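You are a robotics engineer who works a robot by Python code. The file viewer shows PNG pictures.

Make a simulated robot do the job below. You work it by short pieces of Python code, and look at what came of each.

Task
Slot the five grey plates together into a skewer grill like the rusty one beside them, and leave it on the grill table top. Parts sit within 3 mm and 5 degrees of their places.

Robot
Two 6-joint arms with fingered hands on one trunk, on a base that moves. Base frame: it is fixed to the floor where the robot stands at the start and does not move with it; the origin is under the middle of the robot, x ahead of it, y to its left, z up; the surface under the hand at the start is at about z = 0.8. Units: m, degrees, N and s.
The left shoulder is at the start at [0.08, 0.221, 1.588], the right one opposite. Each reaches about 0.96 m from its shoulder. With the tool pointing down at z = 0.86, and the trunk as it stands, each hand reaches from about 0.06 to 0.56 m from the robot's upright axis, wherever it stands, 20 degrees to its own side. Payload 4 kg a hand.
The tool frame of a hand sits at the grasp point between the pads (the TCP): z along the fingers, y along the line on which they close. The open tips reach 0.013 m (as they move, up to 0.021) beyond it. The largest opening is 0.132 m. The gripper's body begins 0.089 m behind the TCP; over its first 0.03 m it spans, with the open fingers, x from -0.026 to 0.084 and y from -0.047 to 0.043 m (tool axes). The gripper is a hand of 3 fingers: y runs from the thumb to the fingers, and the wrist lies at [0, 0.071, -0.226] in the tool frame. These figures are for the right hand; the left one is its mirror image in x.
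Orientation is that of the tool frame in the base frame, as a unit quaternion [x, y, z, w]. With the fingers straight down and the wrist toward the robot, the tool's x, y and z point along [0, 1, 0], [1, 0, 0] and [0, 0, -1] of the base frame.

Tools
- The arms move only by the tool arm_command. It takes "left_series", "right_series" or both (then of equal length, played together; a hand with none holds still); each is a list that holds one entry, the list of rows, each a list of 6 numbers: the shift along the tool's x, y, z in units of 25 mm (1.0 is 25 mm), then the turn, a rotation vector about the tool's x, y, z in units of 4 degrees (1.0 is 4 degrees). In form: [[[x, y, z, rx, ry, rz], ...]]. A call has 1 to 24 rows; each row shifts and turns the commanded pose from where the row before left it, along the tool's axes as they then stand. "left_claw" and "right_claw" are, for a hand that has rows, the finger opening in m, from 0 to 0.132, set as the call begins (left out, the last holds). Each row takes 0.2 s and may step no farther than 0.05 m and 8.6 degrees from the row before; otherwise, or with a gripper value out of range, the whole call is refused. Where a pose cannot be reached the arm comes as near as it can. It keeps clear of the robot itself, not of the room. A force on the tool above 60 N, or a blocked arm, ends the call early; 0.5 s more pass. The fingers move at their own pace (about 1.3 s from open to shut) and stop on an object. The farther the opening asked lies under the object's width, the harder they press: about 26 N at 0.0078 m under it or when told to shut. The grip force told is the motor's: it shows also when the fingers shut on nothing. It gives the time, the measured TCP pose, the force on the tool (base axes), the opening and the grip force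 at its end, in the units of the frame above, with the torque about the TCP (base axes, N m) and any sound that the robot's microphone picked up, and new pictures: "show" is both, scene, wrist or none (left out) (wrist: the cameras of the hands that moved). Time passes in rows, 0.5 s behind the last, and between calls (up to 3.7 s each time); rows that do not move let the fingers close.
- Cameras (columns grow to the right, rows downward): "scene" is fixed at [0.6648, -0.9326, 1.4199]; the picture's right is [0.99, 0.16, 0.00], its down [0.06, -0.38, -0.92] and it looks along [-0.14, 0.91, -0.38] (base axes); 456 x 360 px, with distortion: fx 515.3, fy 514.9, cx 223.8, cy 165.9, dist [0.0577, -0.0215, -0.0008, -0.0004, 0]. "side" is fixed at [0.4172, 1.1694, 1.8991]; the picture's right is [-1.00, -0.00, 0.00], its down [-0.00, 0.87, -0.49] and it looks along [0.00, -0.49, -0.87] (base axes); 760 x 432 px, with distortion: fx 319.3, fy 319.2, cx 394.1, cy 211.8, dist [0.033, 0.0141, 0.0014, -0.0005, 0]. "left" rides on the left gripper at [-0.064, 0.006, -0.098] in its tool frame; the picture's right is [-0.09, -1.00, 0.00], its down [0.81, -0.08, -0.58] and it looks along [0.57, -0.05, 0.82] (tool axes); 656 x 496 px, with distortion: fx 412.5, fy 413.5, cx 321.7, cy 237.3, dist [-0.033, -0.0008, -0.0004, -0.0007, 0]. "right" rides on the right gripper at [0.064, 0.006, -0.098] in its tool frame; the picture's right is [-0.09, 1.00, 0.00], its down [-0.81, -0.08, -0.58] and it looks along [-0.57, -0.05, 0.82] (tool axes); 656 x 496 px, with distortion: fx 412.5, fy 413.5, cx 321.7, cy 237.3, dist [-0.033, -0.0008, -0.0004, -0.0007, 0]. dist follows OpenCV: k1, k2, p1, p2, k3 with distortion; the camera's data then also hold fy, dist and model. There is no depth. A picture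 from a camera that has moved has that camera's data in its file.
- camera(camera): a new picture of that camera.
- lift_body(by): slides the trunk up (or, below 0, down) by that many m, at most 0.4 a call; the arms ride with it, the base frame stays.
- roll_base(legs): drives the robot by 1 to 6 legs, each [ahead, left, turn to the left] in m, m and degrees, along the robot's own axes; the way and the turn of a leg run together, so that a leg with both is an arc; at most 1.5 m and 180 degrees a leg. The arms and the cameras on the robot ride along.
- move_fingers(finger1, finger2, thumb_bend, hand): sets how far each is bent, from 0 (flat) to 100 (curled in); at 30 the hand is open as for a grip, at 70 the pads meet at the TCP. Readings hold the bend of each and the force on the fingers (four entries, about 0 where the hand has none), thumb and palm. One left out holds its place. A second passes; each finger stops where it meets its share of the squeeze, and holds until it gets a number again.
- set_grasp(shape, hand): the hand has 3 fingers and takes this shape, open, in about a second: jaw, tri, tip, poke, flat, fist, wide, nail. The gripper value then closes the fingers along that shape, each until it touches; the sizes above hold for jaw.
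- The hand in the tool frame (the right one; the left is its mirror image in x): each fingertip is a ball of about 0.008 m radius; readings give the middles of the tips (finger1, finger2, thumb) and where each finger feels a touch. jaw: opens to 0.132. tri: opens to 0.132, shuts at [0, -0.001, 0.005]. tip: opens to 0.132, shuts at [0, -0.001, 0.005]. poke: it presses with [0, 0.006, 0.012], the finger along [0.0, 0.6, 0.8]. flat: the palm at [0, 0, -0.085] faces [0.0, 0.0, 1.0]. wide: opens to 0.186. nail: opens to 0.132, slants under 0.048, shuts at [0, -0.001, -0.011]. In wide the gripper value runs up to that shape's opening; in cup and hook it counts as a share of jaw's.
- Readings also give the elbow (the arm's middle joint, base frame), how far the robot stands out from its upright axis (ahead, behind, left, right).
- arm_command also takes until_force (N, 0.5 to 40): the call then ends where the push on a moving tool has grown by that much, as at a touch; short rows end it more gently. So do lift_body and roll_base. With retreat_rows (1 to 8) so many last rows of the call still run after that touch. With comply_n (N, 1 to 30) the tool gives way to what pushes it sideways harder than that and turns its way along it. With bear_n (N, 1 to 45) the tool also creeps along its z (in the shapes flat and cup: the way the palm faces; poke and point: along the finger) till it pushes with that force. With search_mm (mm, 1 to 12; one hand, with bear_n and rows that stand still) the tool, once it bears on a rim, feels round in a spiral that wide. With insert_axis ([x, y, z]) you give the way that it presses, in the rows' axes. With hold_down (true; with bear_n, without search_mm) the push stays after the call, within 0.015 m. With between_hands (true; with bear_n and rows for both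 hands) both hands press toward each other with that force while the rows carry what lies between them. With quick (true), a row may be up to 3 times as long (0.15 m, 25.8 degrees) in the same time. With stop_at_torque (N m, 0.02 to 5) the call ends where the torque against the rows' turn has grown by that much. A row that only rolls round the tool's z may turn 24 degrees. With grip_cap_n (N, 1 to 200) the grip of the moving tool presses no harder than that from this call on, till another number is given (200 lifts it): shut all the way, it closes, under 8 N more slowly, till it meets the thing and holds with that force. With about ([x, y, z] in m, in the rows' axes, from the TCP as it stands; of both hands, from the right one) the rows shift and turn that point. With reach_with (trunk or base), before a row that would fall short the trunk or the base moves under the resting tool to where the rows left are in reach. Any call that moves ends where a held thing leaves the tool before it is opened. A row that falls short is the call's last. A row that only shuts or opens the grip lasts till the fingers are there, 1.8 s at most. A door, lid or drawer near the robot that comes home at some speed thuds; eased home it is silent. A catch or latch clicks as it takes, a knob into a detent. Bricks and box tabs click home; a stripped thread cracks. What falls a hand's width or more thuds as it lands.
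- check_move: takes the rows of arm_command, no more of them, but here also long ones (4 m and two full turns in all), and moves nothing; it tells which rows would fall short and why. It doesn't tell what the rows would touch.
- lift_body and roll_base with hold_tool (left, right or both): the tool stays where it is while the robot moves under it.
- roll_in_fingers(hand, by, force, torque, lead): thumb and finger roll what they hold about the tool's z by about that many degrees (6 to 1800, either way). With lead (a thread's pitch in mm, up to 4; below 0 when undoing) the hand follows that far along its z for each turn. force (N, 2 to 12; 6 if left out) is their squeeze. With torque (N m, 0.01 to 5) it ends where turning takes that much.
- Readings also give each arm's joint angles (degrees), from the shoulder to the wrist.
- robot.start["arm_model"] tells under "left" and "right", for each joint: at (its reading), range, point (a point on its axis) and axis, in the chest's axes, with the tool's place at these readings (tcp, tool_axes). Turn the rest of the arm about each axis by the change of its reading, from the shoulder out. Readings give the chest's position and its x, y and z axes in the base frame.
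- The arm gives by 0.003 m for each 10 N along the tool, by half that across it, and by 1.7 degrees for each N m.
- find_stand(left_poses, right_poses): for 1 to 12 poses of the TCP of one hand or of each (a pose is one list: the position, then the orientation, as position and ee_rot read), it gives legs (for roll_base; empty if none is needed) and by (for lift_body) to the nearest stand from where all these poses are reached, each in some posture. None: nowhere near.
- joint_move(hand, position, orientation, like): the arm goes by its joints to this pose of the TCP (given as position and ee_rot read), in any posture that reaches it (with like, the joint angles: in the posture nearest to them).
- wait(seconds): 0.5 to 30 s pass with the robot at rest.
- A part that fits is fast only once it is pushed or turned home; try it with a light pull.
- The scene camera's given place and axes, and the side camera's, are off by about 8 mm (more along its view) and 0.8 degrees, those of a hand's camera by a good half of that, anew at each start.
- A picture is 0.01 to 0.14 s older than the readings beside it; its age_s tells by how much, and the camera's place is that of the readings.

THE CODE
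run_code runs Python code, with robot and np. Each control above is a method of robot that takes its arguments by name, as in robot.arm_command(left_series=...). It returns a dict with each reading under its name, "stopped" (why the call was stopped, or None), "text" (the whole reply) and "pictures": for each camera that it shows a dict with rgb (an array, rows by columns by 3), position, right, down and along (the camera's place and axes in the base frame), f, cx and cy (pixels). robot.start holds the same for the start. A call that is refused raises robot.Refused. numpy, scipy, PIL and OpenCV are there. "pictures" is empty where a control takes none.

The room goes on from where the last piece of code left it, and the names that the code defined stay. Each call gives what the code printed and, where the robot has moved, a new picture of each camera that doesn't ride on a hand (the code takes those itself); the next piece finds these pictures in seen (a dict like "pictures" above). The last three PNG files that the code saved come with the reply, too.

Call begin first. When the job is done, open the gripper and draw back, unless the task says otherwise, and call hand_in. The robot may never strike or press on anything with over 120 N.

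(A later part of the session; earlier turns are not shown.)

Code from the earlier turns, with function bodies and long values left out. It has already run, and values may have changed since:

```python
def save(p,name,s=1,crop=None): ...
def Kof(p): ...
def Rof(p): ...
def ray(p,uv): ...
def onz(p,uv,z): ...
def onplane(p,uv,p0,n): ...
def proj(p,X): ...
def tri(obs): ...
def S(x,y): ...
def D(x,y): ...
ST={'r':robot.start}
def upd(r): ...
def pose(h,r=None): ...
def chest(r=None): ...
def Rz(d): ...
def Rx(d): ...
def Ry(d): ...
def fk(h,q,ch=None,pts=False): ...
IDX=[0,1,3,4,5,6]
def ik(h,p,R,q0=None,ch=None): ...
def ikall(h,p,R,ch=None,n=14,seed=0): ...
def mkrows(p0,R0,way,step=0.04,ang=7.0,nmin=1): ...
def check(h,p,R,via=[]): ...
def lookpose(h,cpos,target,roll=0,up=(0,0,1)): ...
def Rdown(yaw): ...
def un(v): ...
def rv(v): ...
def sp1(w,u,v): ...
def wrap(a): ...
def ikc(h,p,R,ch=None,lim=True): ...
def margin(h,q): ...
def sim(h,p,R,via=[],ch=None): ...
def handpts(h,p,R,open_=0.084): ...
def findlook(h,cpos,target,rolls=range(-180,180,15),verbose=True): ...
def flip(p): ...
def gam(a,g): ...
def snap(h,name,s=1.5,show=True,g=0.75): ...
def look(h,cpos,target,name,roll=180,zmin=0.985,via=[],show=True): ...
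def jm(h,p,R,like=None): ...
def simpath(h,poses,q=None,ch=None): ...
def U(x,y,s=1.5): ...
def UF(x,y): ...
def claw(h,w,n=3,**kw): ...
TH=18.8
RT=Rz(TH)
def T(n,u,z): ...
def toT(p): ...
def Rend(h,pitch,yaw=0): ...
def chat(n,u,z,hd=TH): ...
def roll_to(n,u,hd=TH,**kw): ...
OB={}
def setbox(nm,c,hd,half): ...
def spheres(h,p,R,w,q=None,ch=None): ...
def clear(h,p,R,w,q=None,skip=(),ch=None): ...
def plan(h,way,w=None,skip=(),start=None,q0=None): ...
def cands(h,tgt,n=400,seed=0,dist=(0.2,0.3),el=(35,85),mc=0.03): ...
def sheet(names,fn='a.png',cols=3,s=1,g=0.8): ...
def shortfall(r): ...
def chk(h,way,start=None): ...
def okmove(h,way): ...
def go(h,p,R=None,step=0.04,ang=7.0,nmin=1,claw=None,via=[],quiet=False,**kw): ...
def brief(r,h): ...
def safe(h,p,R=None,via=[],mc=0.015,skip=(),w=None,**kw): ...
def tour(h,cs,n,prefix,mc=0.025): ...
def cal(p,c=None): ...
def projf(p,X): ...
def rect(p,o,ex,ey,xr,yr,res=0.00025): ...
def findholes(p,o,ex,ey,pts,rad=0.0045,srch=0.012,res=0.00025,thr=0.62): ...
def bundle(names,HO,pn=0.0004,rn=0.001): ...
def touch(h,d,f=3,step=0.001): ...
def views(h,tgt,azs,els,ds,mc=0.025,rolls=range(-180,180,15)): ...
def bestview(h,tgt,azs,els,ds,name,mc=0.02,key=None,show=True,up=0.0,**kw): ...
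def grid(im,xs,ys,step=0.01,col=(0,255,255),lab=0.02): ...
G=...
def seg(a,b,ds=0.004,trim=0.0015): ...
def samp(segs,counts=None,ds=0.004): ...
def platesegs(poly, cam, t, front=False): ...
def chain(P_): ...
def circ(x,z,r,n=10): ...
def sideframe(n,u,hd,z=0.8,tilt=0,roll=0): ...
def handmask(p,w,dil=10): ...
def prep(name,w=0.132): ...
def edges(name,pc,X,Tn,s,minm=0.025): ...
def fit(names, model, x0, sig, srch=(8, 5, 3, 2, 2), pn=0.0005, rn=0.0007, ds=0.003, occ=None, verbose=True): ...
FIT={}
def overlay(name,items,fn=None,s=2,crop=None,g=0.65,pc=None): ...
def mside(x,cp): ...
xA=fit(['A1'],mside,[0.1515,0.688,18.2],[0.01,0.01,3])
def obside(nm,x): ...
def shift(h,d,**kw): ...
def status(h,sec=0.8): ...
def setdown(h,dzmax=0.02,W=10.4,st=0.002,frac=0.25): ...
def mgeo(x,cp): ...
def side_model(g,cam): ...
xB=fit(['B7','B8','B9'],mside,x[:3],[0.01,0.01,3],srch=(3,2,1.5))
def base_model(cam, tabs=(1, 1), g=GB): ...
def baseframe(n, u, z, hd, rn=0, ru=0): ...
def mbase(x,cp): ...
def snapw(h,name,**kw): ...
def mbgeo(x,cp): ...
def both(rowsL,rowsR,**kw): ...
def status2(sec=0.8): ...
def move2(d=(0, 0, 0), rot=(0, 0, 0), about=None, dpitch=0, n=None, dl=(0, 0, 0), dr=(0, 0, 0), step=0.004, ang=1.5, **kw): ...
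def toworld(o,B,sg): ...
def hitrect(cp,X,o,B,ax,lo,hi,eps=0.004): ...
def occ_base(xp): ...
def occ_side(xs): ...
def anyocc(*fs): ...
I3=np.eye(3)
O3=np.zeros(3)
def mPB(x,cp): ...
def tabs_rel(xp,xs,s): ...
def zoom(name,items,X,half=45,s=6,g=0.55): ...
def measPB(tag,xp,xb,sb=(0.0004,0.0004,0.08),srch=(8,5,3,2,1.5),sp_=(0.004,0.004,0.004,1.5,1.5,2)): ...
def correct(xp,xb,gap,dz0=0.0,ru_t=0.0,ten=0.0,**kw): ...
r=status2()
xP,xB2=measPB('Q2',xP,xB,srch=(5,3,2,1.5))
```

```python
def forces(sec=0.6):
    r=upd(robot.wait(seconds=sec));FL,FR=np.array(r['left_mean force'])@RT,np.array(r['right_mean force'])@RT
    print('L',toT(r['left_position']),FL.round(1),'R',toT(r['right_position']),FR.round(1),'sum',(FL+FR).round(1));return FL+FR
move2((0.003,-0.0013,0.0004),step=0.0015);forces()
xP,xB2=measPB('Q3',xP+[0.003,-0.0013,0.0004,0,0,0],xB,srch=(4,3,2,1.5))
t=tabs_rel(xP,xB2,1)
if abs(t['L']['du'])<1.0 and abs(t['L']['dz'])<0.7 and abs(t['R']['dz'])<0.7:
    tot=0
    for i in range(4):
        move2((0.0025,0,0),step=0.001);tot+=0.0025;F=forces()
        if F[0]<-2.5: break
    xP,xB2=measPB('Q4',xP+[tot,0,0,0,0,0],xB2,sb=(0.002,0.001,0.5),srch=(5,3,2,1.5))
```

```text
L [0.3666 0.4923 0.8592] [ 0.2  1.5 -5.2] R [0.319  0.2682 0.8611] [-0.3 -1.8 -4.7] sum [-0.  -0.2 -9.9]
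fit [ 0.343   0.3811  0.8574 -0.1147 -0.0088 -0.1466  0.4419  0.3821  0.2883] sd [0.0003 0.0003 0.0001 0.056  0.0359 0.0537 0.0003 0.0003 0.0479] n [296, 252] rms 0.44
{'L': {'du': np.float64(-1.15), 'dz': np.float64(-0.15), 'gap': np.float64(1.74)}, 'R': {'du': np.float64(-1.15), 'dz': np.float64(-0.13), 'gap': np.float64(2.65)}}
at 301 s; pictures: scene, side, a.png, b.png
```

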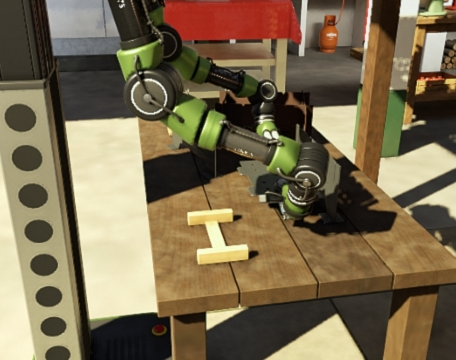

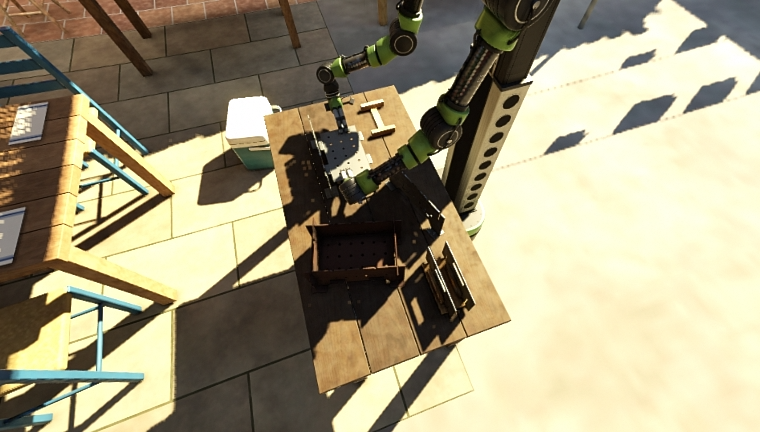

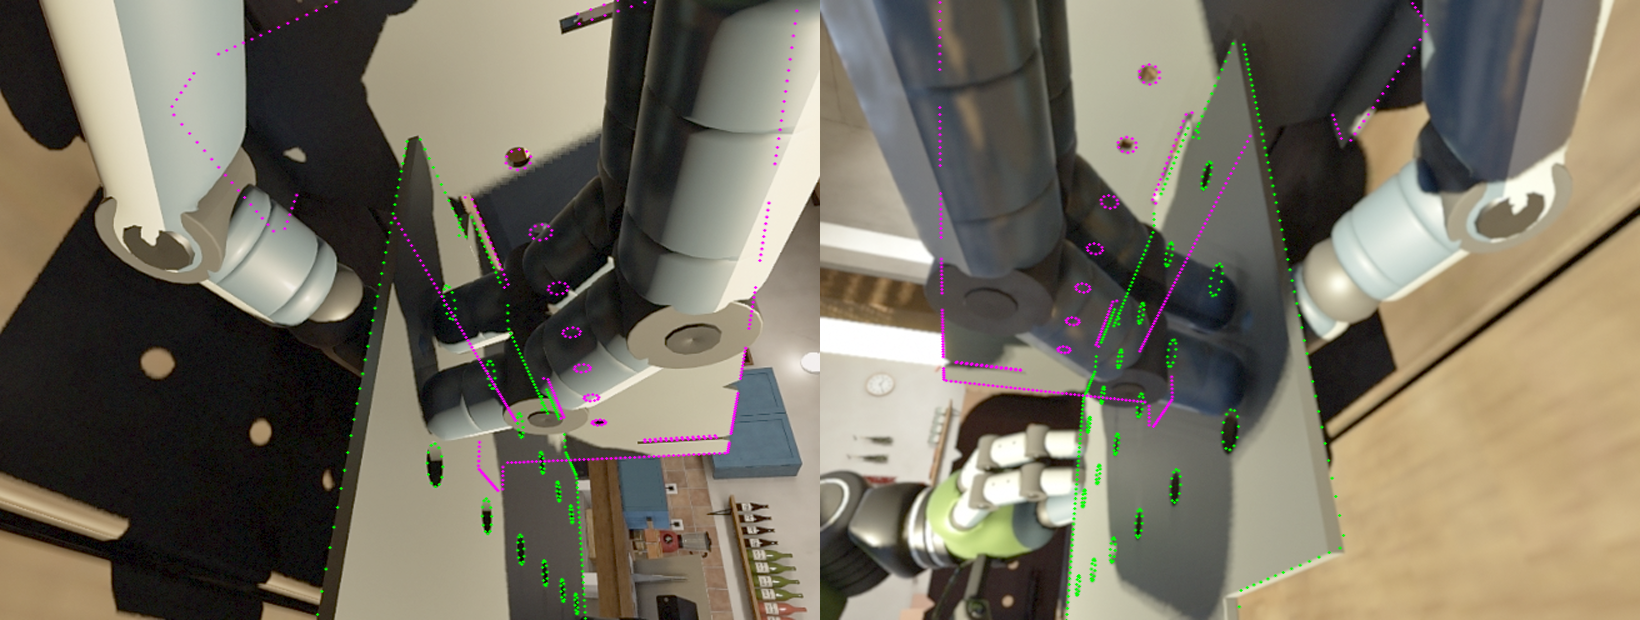

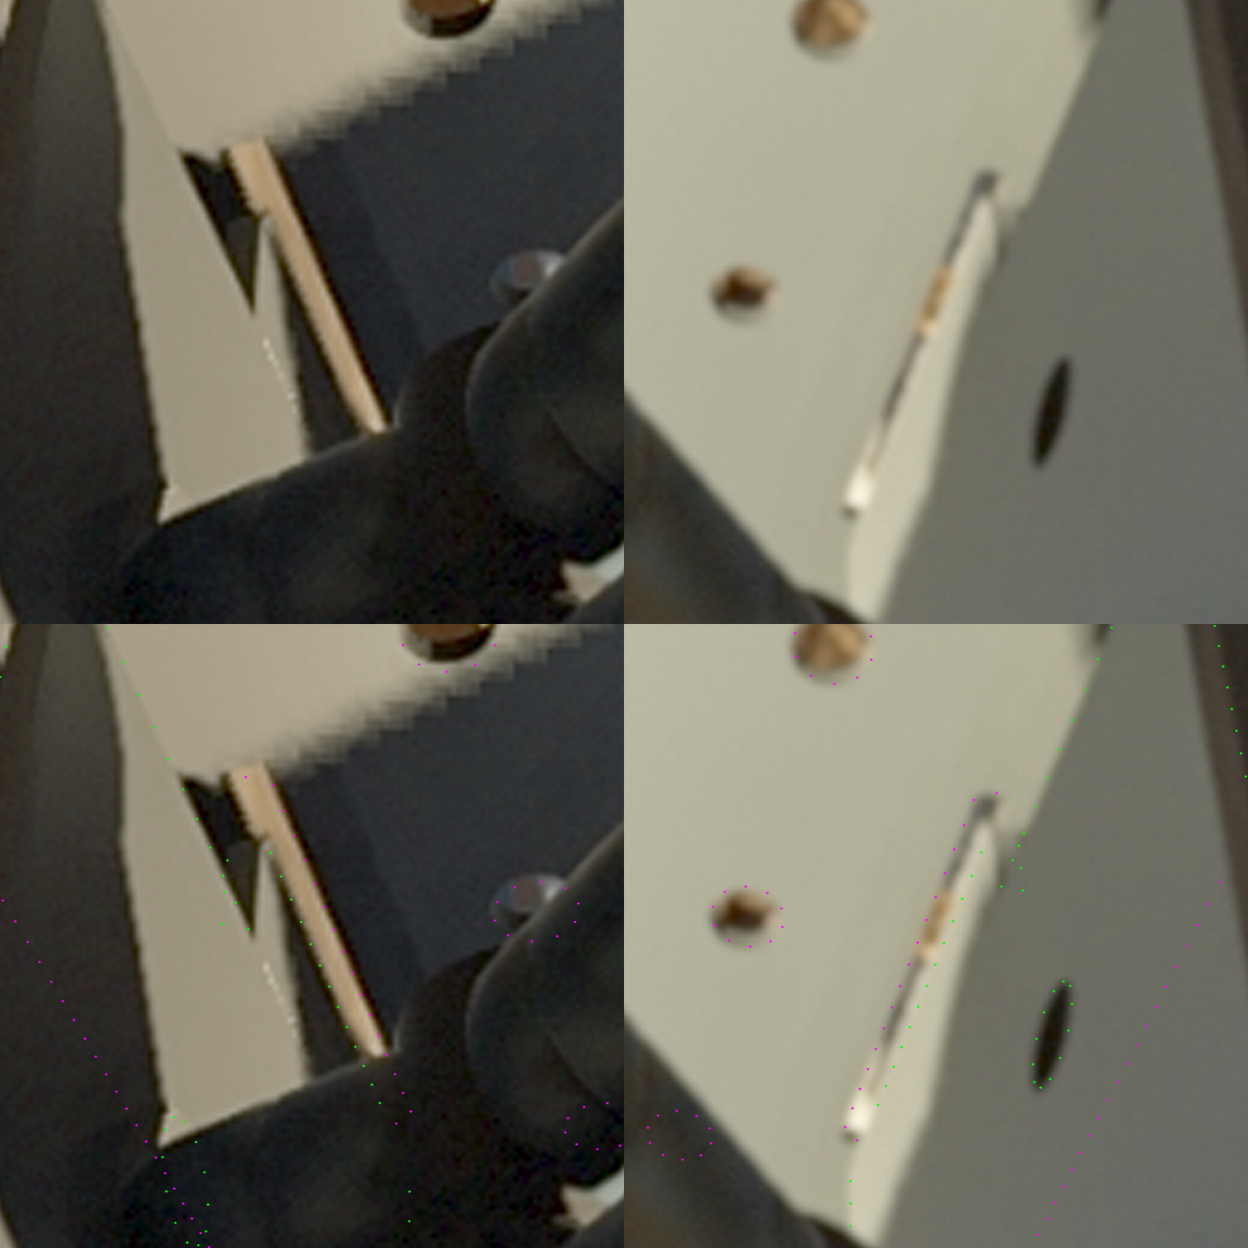

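```python
F0=np.array([0,-0.1,-9.8])
def feed(nmax,st=0.002,first=(0,0,0),fstop=2.6):
    tot=np.zeros(3);c=np.array(first,float);dn=st
    for i in range(nmax):
        d=np.array([dn,0,0])+c;move2(d,step=0.001);tot+=d;F=forces()-F0
        c=np.clip(np.array([0,F[1],F[2]])/9000,-0.0006,0.0006)*(np.abs(F)>0.6)
        if F[0]<-fstop: break
    return tot
tot=feed(5,first=(0,0.0005,0));print(tot)
xP,xB2=measPB('Q4',xP+np.r_[tot,0,0,0],xB2,sb=(0.002,0.001,0.5),srch=(5,3,2,1.5))
```

```text
L [0.3683 0.4932 0.8586] [ 0.6  1.4 -5.4] R [0.3218 0.2679 0.8591] [ 0.2 -1.1 -4.6] sum [  0.8   0.3 -10. ]
L [0.3699 0.4931 0.8584] [ 0.2  0.8 -4.5] R [0.3243 0.268  0.8591] [-0.2 -1.3 -4.9] sum [ 0.1 -0.5 -9.4]
L [0.3721 0.4916 0.8588] [ 0.5  1.1 -5.1] R [0.3254 0.2679 0.8597] [ 0.1 -1.3 -4.5] sum [ 0.6 -0.3 -9.6]
L [0.3746 0.4944 0.8587] [-0.7  1.8 -4.8] R [0.3257 0.2689 0.8592] [ 1.5  1.3 -4.9] sum [ 0.8  3.1 -9.7]
L [0.3771 0.4933 0.8592] [-1.2  0.3 -5.1] R [0.3292 0.2677 0.8593] [ 1.   1.8 -4.7] sum [-0.2  2.  -9.7]
[0.01   0.0009 0.    ]
fit [ 0.3534  0.3826  0.8571 -0.1858  0.0513 -0.286   0.4421  0.3828  0.4713] sd [0.0005 0.0005 0.0001 0.061  0.0381 0.0571 0.0005 0.0005 0.0542] n [269, 273] rms 0.47
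{'L': {'du': np.float64(-0.59), 'dz': np.float64(-0.64), 'gap': np.float64(-8.67)}, 'R': {'du': np.float64(-0.58), 'dz': np.float64(-0.76), 'gap': np.float64(-7.18)}}
at 309 s; pictures: scene, side, a.png, b.png
```

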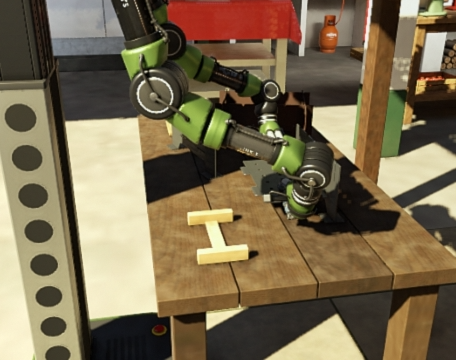

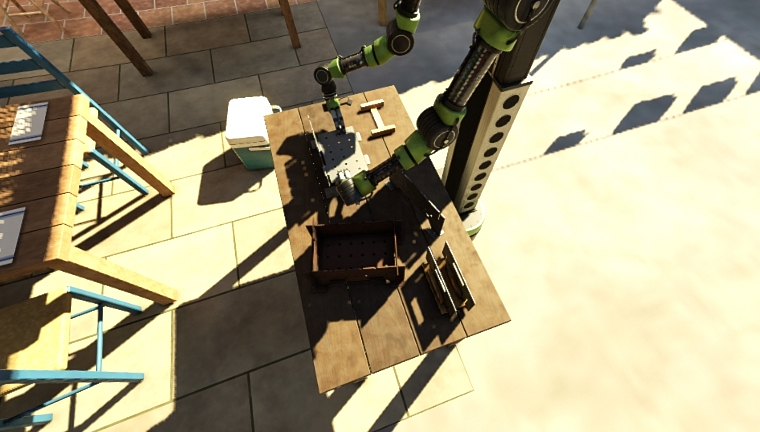

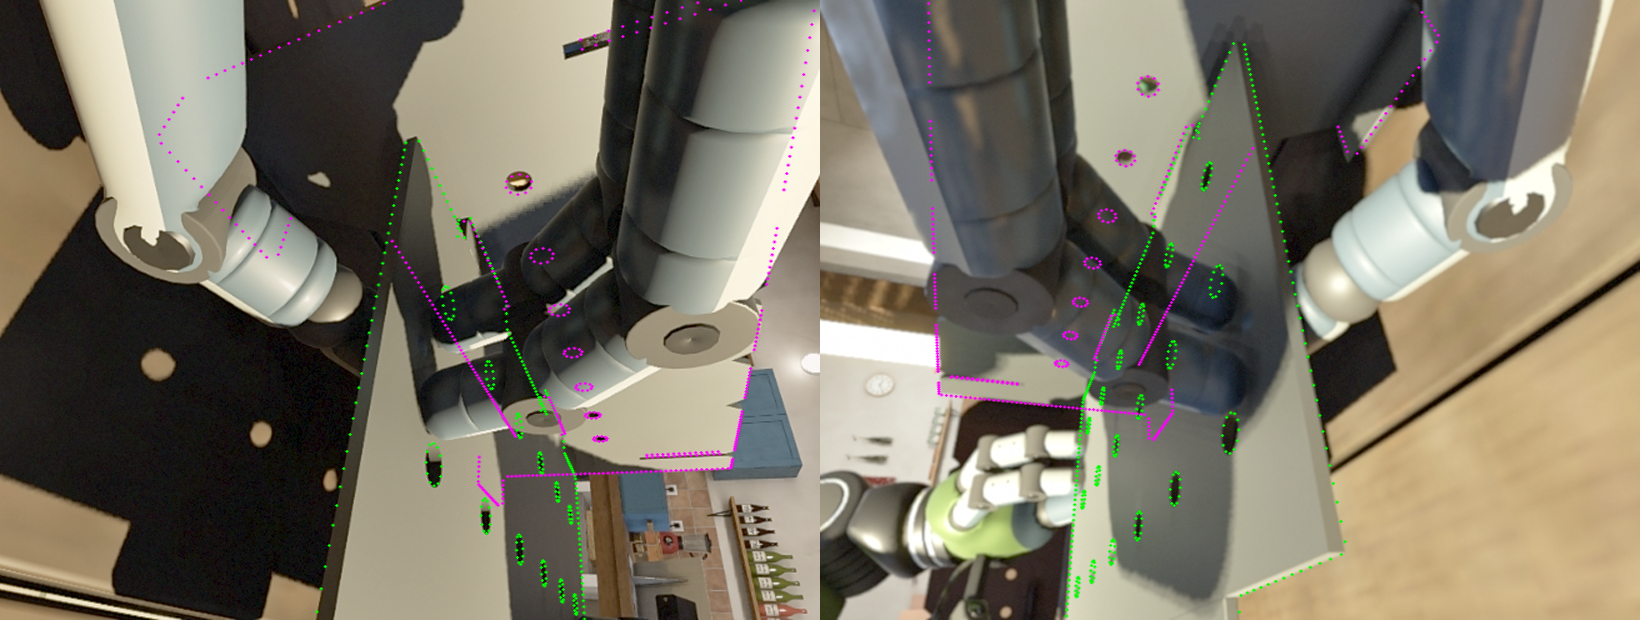

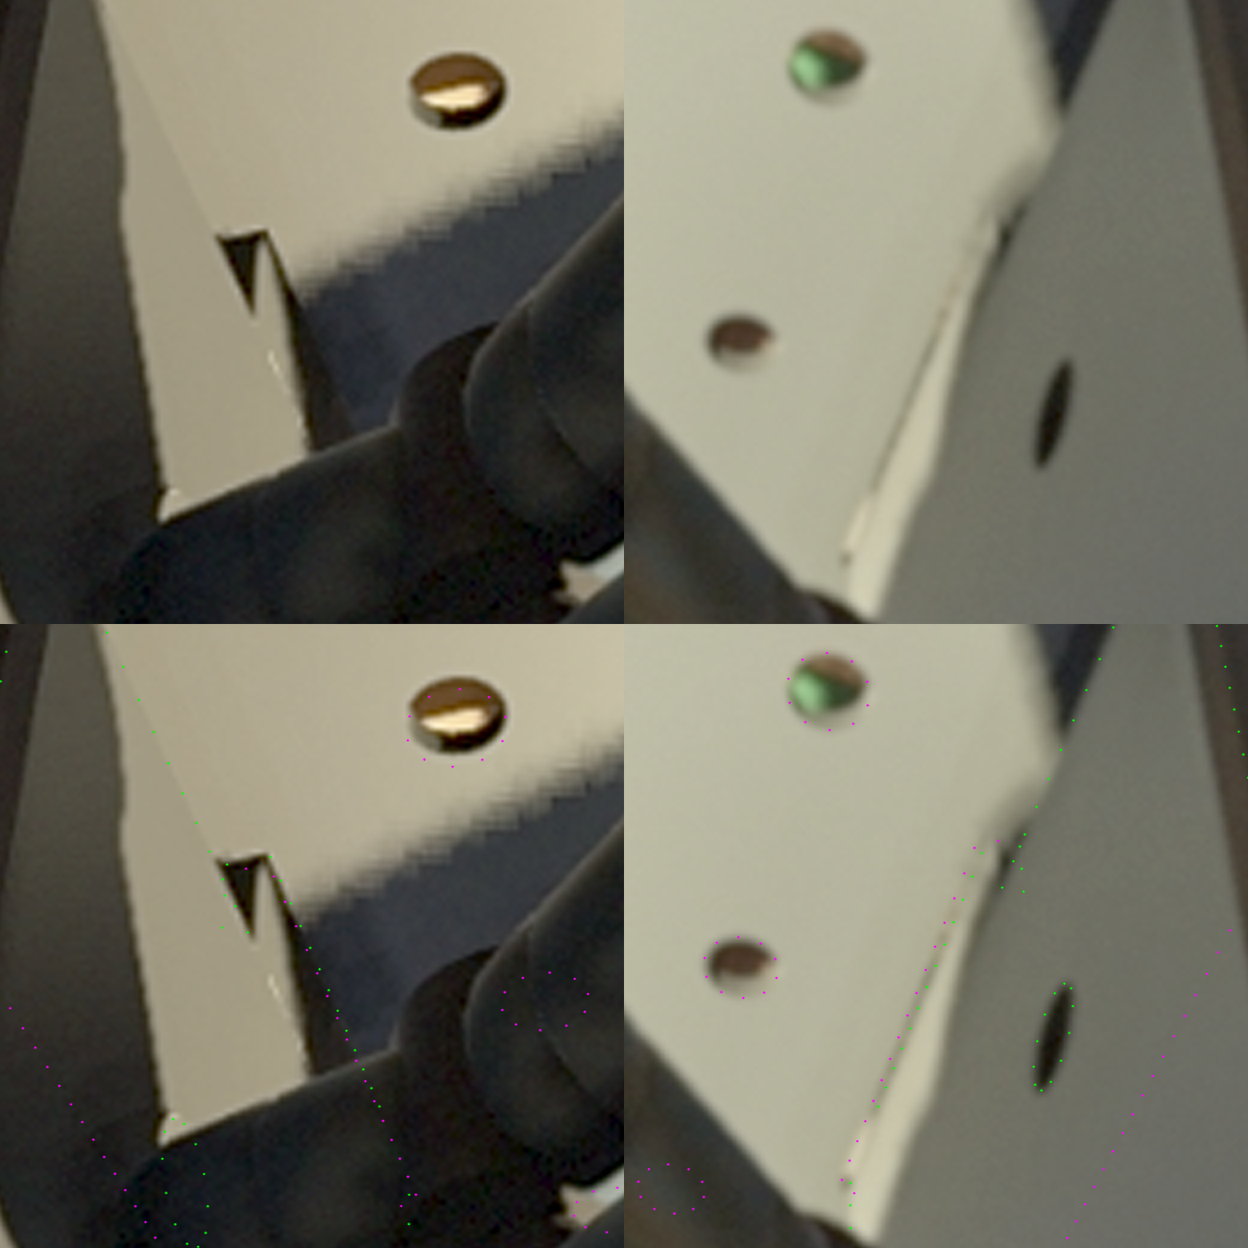

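```python
move2((0,0.0003,0),(0,0,0.35));forces()
tot=feed(8,st=0.0017,fstop=2.0);print(tot)
xP,xB2=measPB('Q5',xP+np.r_[tot,0.35,0,0],xB2,sb=(0.002,0.001,0.5),srch=(5,3,2,1.5))
```

```text
L [0.3759 0.4925 0.8581] [ 0.1 -0.9 -5.3] R [0.3291 0.2674 0.8593] [ 0.5  1.3 -4.5] sum [ 0.6  0.4 -9.7]
L [0.3776 0.4935 0.8587] [-0.4 -0.6 -5.7] R [0.332  0.2691 0.8585] [ 0.1  0.6 -4.2] sum [-0.4 -0.1 -9.9]
L [0.3798 0.4925 0.8582] [-0.6 -0.9 -5.5] R [0.3317 0.2697 0.8594] [-0.   0.7 -4.8] sum [ -0.6  -0.2 -10.3]
L [0.3812 0.4935 0.8592] [-0.3 -0.1 -5.3] R [0.3339 0.2695 0.8598] [-0.1  0.  -4.4] sum [-0.4 -0.  -9.7]
L [0.3824 0.493  0.8583] [-0.8 -0.2 -4.2] R [0.3337 0.2692 0.8591] [ 0.3  0.5 -4.1] sum [-0.5  0.3 -8.3]
L [0.3837 0.4934 0.8585] [-0.3 -1.2 -4.6] R [0.337  0.2695 0.8604] [ 0.5  1.  -4.4] sum [ 0.1 -0.2 -9. ]
L [0.3862 0.4935 0.8584] [-0.3 -0.8 -4.8] R [0.3394 0.2682 0.86  ] [-0.1  0.9 -4.8] sum [-0.4  0.2 -9.7]
L [0.3863 0.4929 0.8585] [ 0.  -0.6 -5.5] R [0.3394 0.2685 0.8595] [-2.   1.1 -4.3] sum [-2.   0.5 -9.8]
L [0.3872 0.4943 0.8599] [-2.1 -0.7 -5.1] R [0.3428 0.268  0.8589] [-0.8  1.1 -4.7] sum [-2.8  0.4 -9.8]
[0.0136 0.     0.0003]
fit [ 0.3653  0.3823  0.8574  0.289   0.0107 -0.058   0.4436  0.3841  0.4206] sd [0.0005 0.0005 0.0001 0.0579 0.0354 0.0528 0.0005 0.0005 0.0567] n [275, 284] rms 0.43
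{'L': {'du': np.float64(-1.41), 'dz': np.float64(0.05), 'gap': np.float64(-18.5)}, 'R': {'du': np.float64(-1.41), 'dz': np.float64(0.02), 'gap': np.float64(-18.2)}}
at 321 s; pictures: scene, side, a.png, b.png
```

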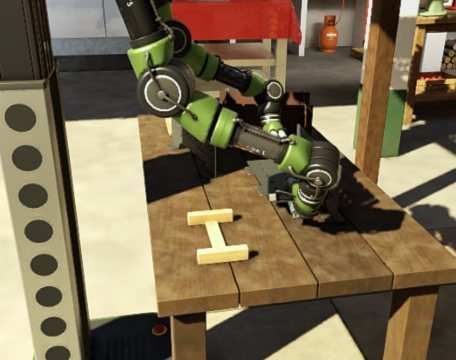

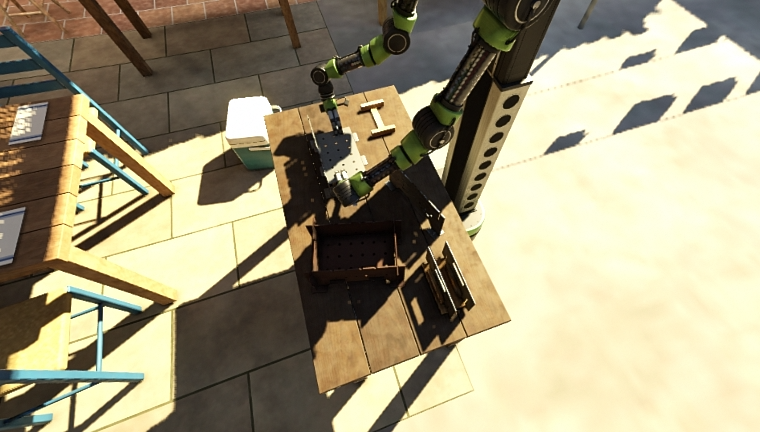

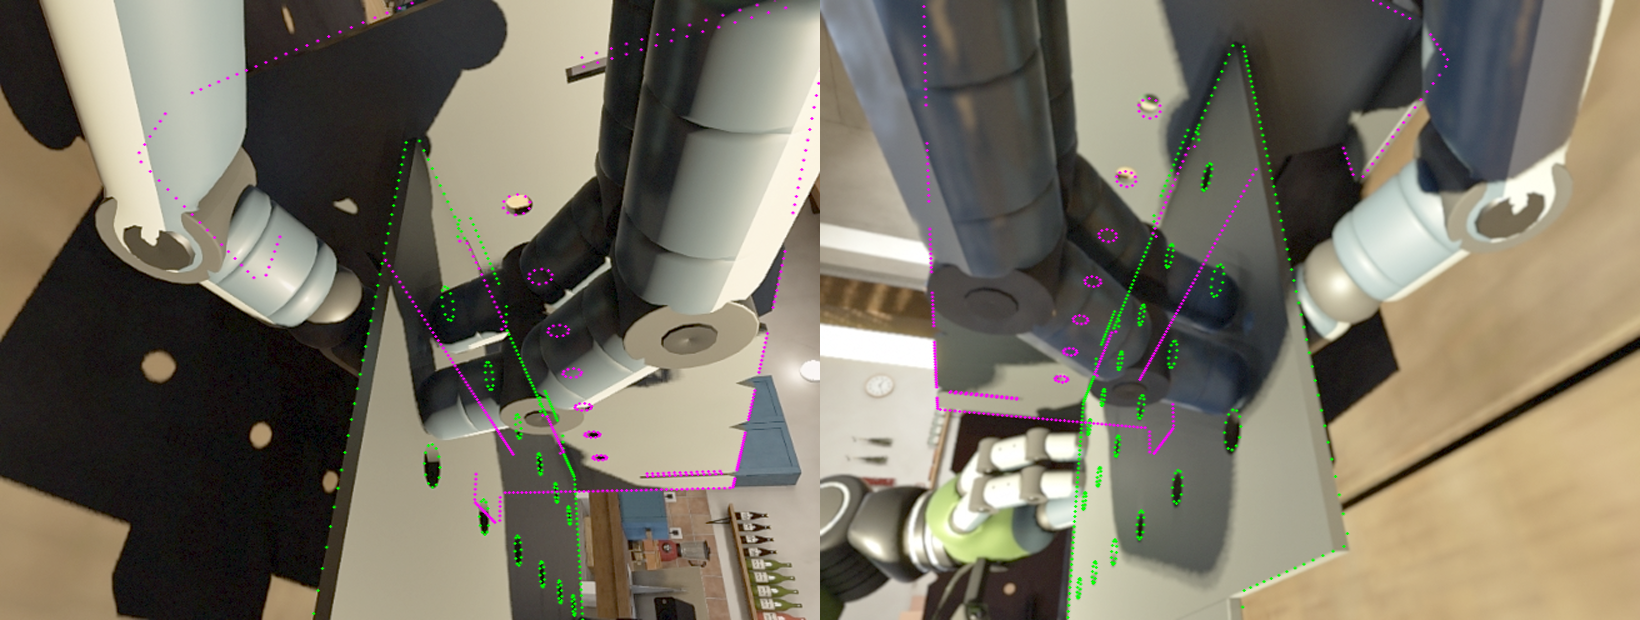

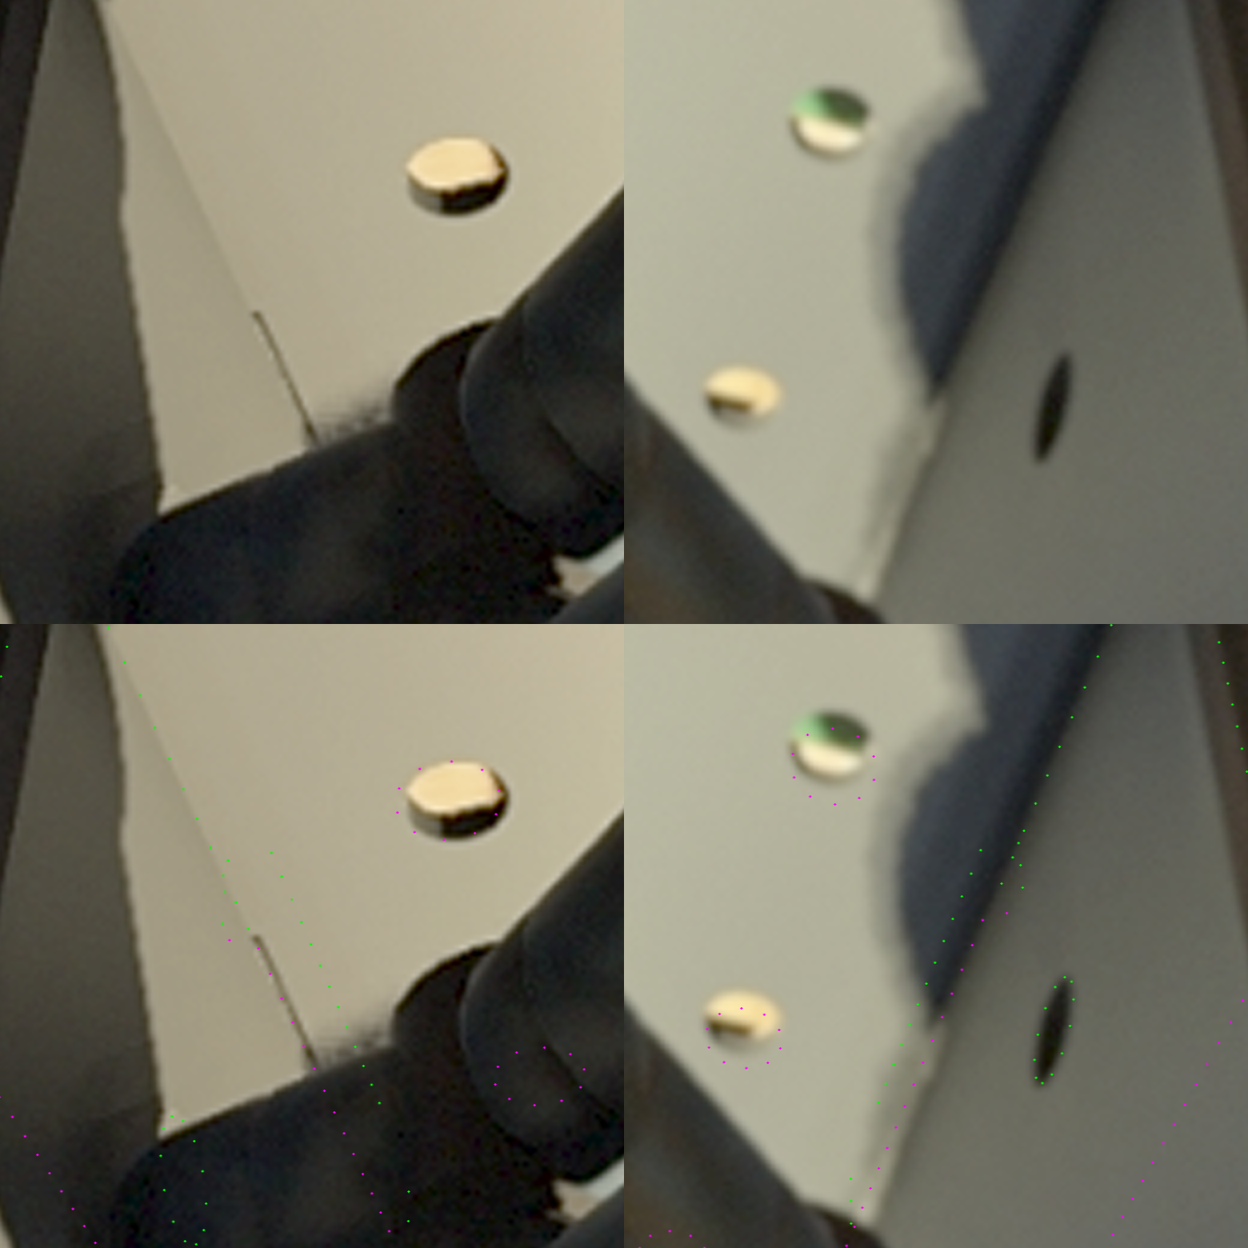

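```python
move2((-0.0004,0,0))
for i in range(8):
    move2(dl=(0,0,-0.0008));F=forces()
    if (np.array(ST['r']['left_mean force']))[2]>-0.8: break
r=status2()
xP,xB2=measPB('Q6',xP,xB2,sb=(0.002,0.001,0.5),srch=(5,3,2,1.5))
```

```text
L [0.3872 0.4943 0.8594] [-2.2 -0.8 -5.2] R [0.3428 0.268  0.8588] [-1.1  0.7 -4.8] sum [ -3.3  -0.1 -10. ]
L [0.388  0.4935 0.8578] [-1.2  0.3 -4.2] R [0.3428 0.268  0.8588] [-0.7  0.5 -5.1] sum [-1.9  0.8 -9.4]
L [0.3901 0.4943 0.8584] [-1.8 -1.5 -0.1] R [0.3428 0.268  0.8584] [-0.1  1.  -6.6] sum [-1.9 -0.4 -6.7]
left T [0.3901 0.4943 0.8584] z [ 0.001 -0.928 -0.373] x [ 1.     0.005 -0.009] meanF [-1.56 -1.52  0.89] M [-0.22 -0.01  0.01] w 0.0036 g 26.7 ff [11.4, 13.4, 0.0, 0.0, 24.3, 0.0] 
    touch [[-0.0114, 0.002, 0.0067], [0.0122, 0.0024, 0.0072], [0.0, -0.0039, 0.0014]] tips [[-0.0125, 0.0072, 0.0037], [0.0128, 0.0074, 0.0041], [-0.0002, -0.0088, 0.0027]]
right T [0.3428 0.268  0.8585] z [-0.001  0.913 -0.407] x [-1.     0.001  0.003] meanF [-0.64  0.81 -6.69] M [ 0.16 -0.05  0.01] w 0.0042 g 26.2 ff [8.9, 11.4, 0.0, 0.1, 26.9, 0.0] 
    touch [[0.0108, 0.002, 0.0069], [-0.0117, 0.0024, 0.0066], [0.0005, -0.0037, 0.0]] tips [[0.0126, 0.0055, 0.0036], [-0.0114, 0.0059, 0.0043], [-0.0006, -0.0092, 0.0028]]
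fit [ 0.365   0.3817  0.8569  0.1128 -0.0111  0.8097  0.444   0.3842  0.2602] sd [0.0005 0.0005 0.0001 0.0825 0.0394 0.0712 0.0005 0.0005 0.0623] n [233, 266] rms 0.54
{'L': {'du': np.float64(-2.44), 'dz': np.float64(0.92), 'gap': np.float64(-17.79)}, 'R': {'du': np.float64(-2.44), 'dz': np.float64(0.94), 'gap': np.float64(-17.46)}}
at 325 s; pictures: scene, side, a.png, b.png
```

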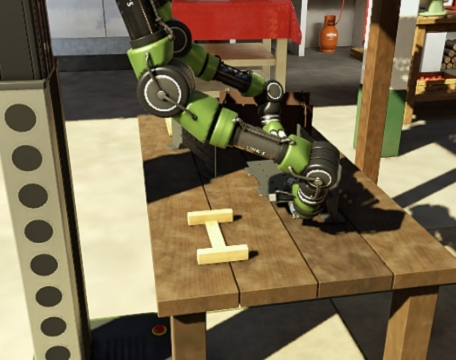

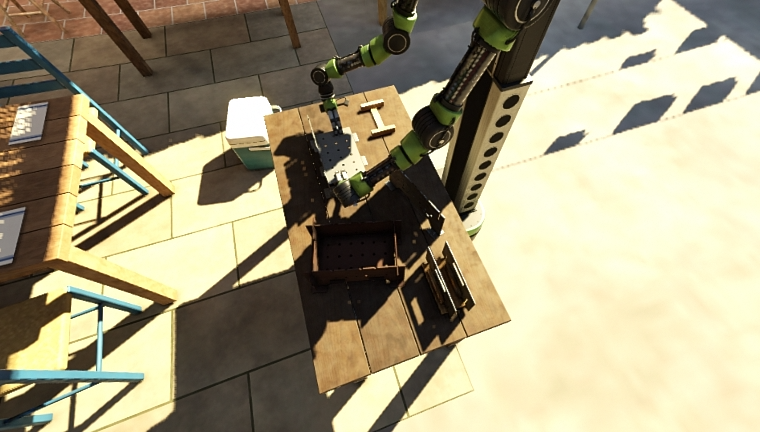

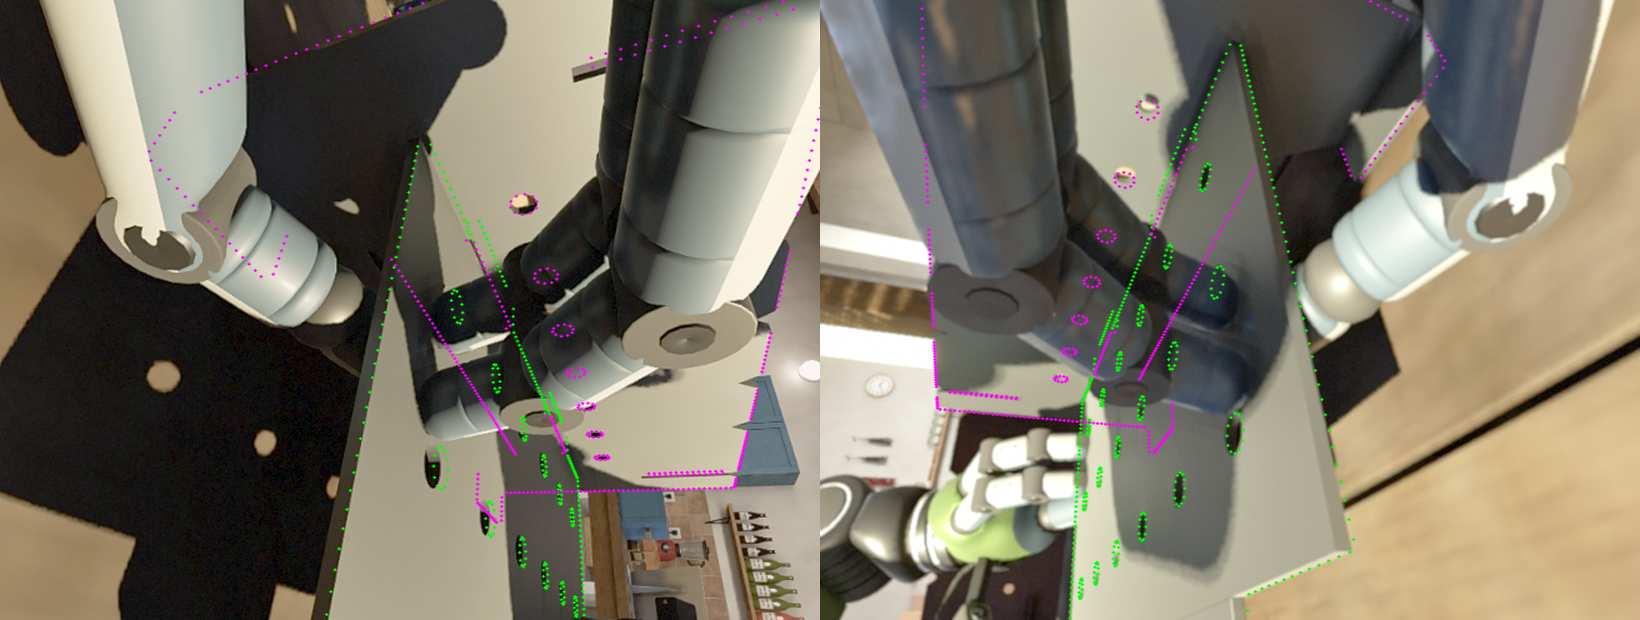

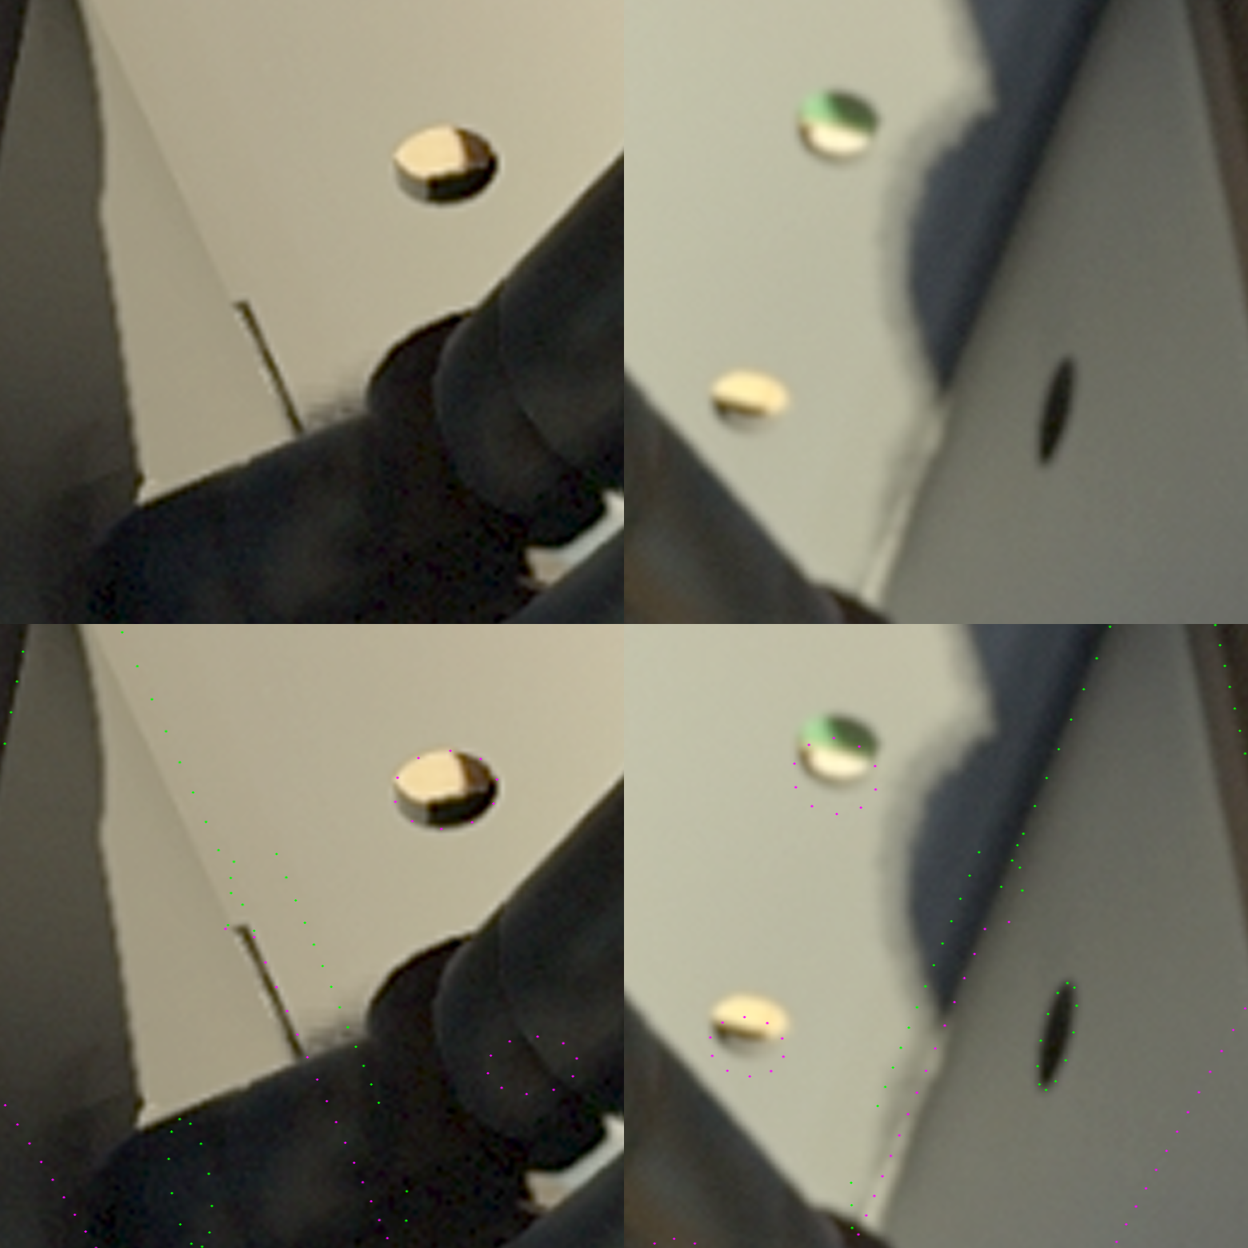

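```python
xB=np.array([0.4437,0.3825,0.3]);obside('B',xB)
p,R=pose('left')
way=[(p+RT@[0,0.028,0.002],Rend('left',33)),(p+RT@[-0.01,0.032,0.06],Rend('left',45)),(p+RT@[-0.05,0.03,0.16],Rend('left',55))]
print(plan('left',way,w=0.02))
r=claw('left',0.02,7);r=status2()
r=go('left',*way[0],step=0.004,ang=2,until_force=3);status('right')
```

```text
(4.62302928873153, np.float64(9.280014823229834), (0.02052413223123986, 'model:17'), array([  -6.199 ,    4.8329,    0.    ,  105.1127,   -5.1334, -110.377 ,  -85.587 ]))
left T [0.3903 0.494  0.8588] z [-0.001 -0.927 -0.375] x [ 1.     0.005 -0.014] meanF [-0.5  -0.08 -0.05] M [ 0.    0.   -0.02] w 0.0203 g 0.1 ff [0.1, 0.0, 0.0, 0.0, 0.1, 0.0] 
    touch None tips [[-0.0121, 0.0177, 0.005], [0.0129, 0.0177, 0.0048], [0.0003, -0.0189, 0.0039]]
right T [0.3428 0.268  0.8584] z [-0.001  0.913 -0.407] x [-1.     0.001  0.003] meanF [-0.66  0.31 -6.61] M [ 0.18 -0.05  0.01] w 0.0042 g 25.8 ff [9.0, 11.3, 0.1, 0.0, 27.2, 0.0] 
    touch [[0.0106, 0.001, 0.0069], [-0.0117, 0.002, 0.0076], [0.0004, -0.0032, 0.0006]] tips [[0.0126, 0.0055, 0.0036], [-0.0114, 0.0059, 0.0043], [-0.0006, -0.0092, 0.0028]]
left T [0.3882 0.5211 0.8584] z [ 0.004 -0.84  -0.543] y [-0.006 -0.543  0.84 ] F [-0.9  0.3 -0.1] M [0.02 0.   0.02] w 0.0203 g 0.0 q [4, 15, 58, 18, -74, -99] 
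   right_touch [[0.0114, 0.0018, 0.0067], [-0.0122, 0.0025, 0.0072], [0.0001, -0.0034, -0.0002]]
   err [-1.4 -1.7 -2. ] [ 0.04 -0.39  0.01]
right T [0.3427 0.2679 0.8584] z [-0.001  0.913 -0.407] y [0.003 0.407 0.913] meanF [-0.58 -0.06 -6.62] M [ 0.19 -0.04  0.01] w 0.0043 g 26.0 ff [9.3, 11.0, 0.0, 0.0, 27.1, 0.0] touch [[0.0112, 0.0012, 0.0063], [-0.0129, 0.0023, 0.007], [-0.0007, -0.0039, -0.0002]] []
at 332 s; pictures: scene, side
```

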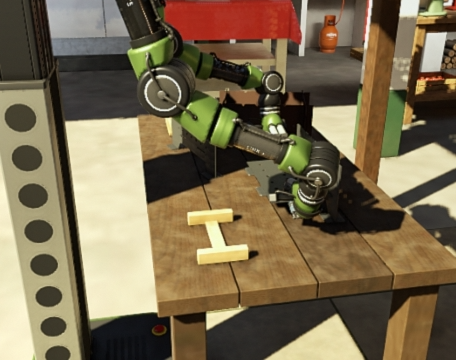

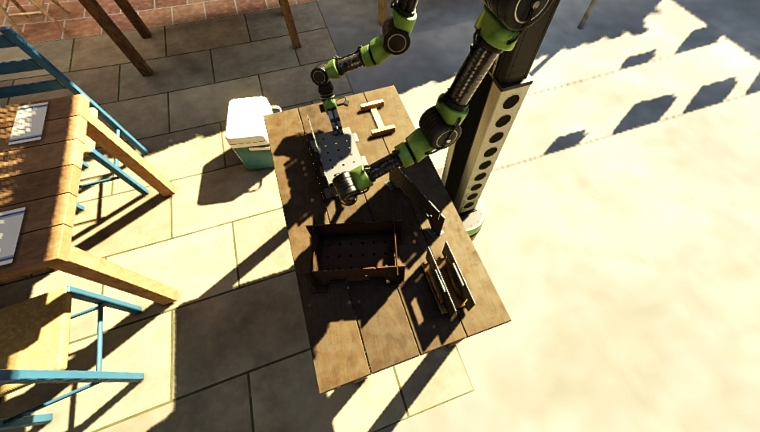

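```python
setbox('base',T(0.365,0.382,0.857),TH,(0.096,0.131,0.002))
shift('left',[0,0.006,0],step=0.004)
safe('left',*way[1],mc=0.003,step=0.01,quiet=True)
safe('left',T(0.33,0.53,1.01),Rdown(TH+225),quiet=True)
print(chest()[0])
for tl in(-20,-10,0,10,20):
    print(tl,[[(q[IDX].round().astype(int).tolist()) for q in ikc('left',p,R@Ry(tl),lim=False) if q[5]<0 and q[3]>0 and abs(q[0])<107] for p,R in[(T(xA[0],xA[1],1.01),Rdown(TH+180+xA[2])),(T(xA[0],xA[1],0.925),Rdown(TH+180+xA[2])),(T(0.2,0.55,0.94),Rdown(TH+190)),(T(0.26,0.382,0.925),Rdown(TH+180))]])
```

```text
[0.1572 0.1984 1.533 ]
-20 [[[-16, -32, 133, -36, -76, -152]], [[-16, -32, 118, -39, -65, -143]], [[-41, -17, 111, -42, -82, -135]], [[-53, 6, 86, -43, -81, -131]]]
-10 [[[-4, -35, 136, -23, -67, -159]], [[-4, -35, 122, -27, -54, -152]], [[-35, -21, 116, -35, -73, -134]], [[-50, 1, 93, -37, -75, -130]]]
0 [[[10, -37, 137, -6, -61, -171]], [[10, -36, 123, -7, -47, -169]], [[-28, -25, 120, -26, -63, -137]], [[-46, -3, 99, -30, -68, -130]]]
10 [[[25, -37, 137, 14, -61, 174]], [[25, -36, 122, 17, -48, 169]], [[-19, -29, 121, -14, -53, -143]], [[-41, -7, 102, -22, -59, -130]]]
20 [[[39, -36, 134, 31, -67, 162]], [[39, -35, 120, 35, -56, 154]], [[-8, -31, 121, 4, -46, -156]], [[-36, -11, 104, -12, -50, -133]]]
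at 338 s; pictures: scene, side
```

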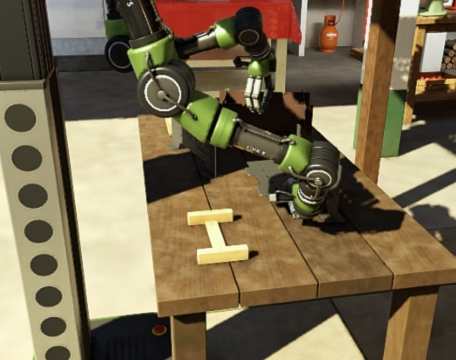

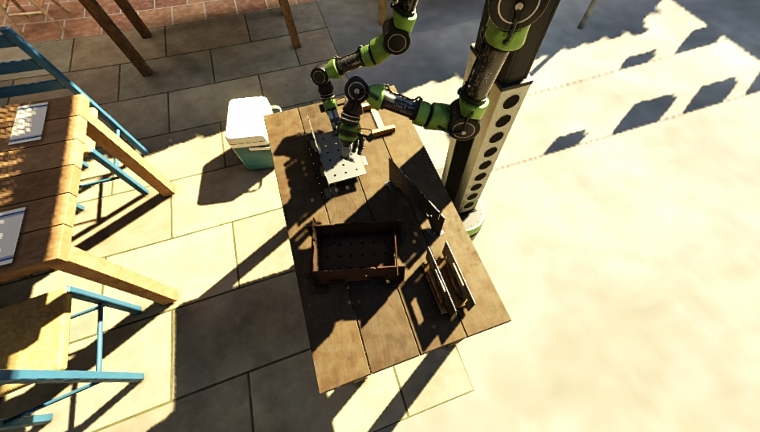

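```python
gR=Rdown(TH+180+xA[2])@Ry(-8)
safe('left',T(xA[0],xA[1],1.0),gR,via=[(T(0.24,0.62,1.01),Rdown(TH+210)@Ry(-8))],claw=0.05,mc=0.012)
upd(robot.wait(seconds=0.5));snapw('left','A2',show=False)
overlay('A2',[(mside,xA)],'a.png',s=1.5,pc=cal('A2'))
x=fit(['A1','A2'],mside,xA,[0.005,0.005,2],srch=(4,3,2));status('right');
```

```text
left T [0.15   0.6871 0.998 ] z [-0.043  0.129 -0.991] y [-0.951 -0.31   0.001] F [-0.4 -1.   0.2] M [-0.03 -0.01  0.01] w 0.0499 g 0.0 q [-2, -36, 135, -21, -63, -159] 
   right_touch [[0.0114, 0.001, 0.0067], [-0.0121, 0.0019, 0.0071], [-0.0001, -0.0033, 0.0001]]
   err [-0.1 -0.2 -2. ] [-0.19 -0.08 -0.  ]
fit [ 0.1515  0.6881 17.8083] sd [0.0004 0.0004 0.0427] n [305, 255] rms 0.51
right T [0.3414 0.2674 0.8595] z [-0.004  0.914 -0.406] y [0.002 0.406 0.914] meanF [-0.01 -0.15 -6.6 ] M [ 0.17 -0.03  0.01] w 0.0042 g 25.7 ff [9.6, 11.1, 0.1, 0.1, 27.5, 0.1] touch [[0.0108, 0.0004, 0.0063], [-0.0123, 0.0021, 0.0074], [-0.0007, -0.0041, 0.0001]] []
at 341 s; pictures: scene, side, a.png
```

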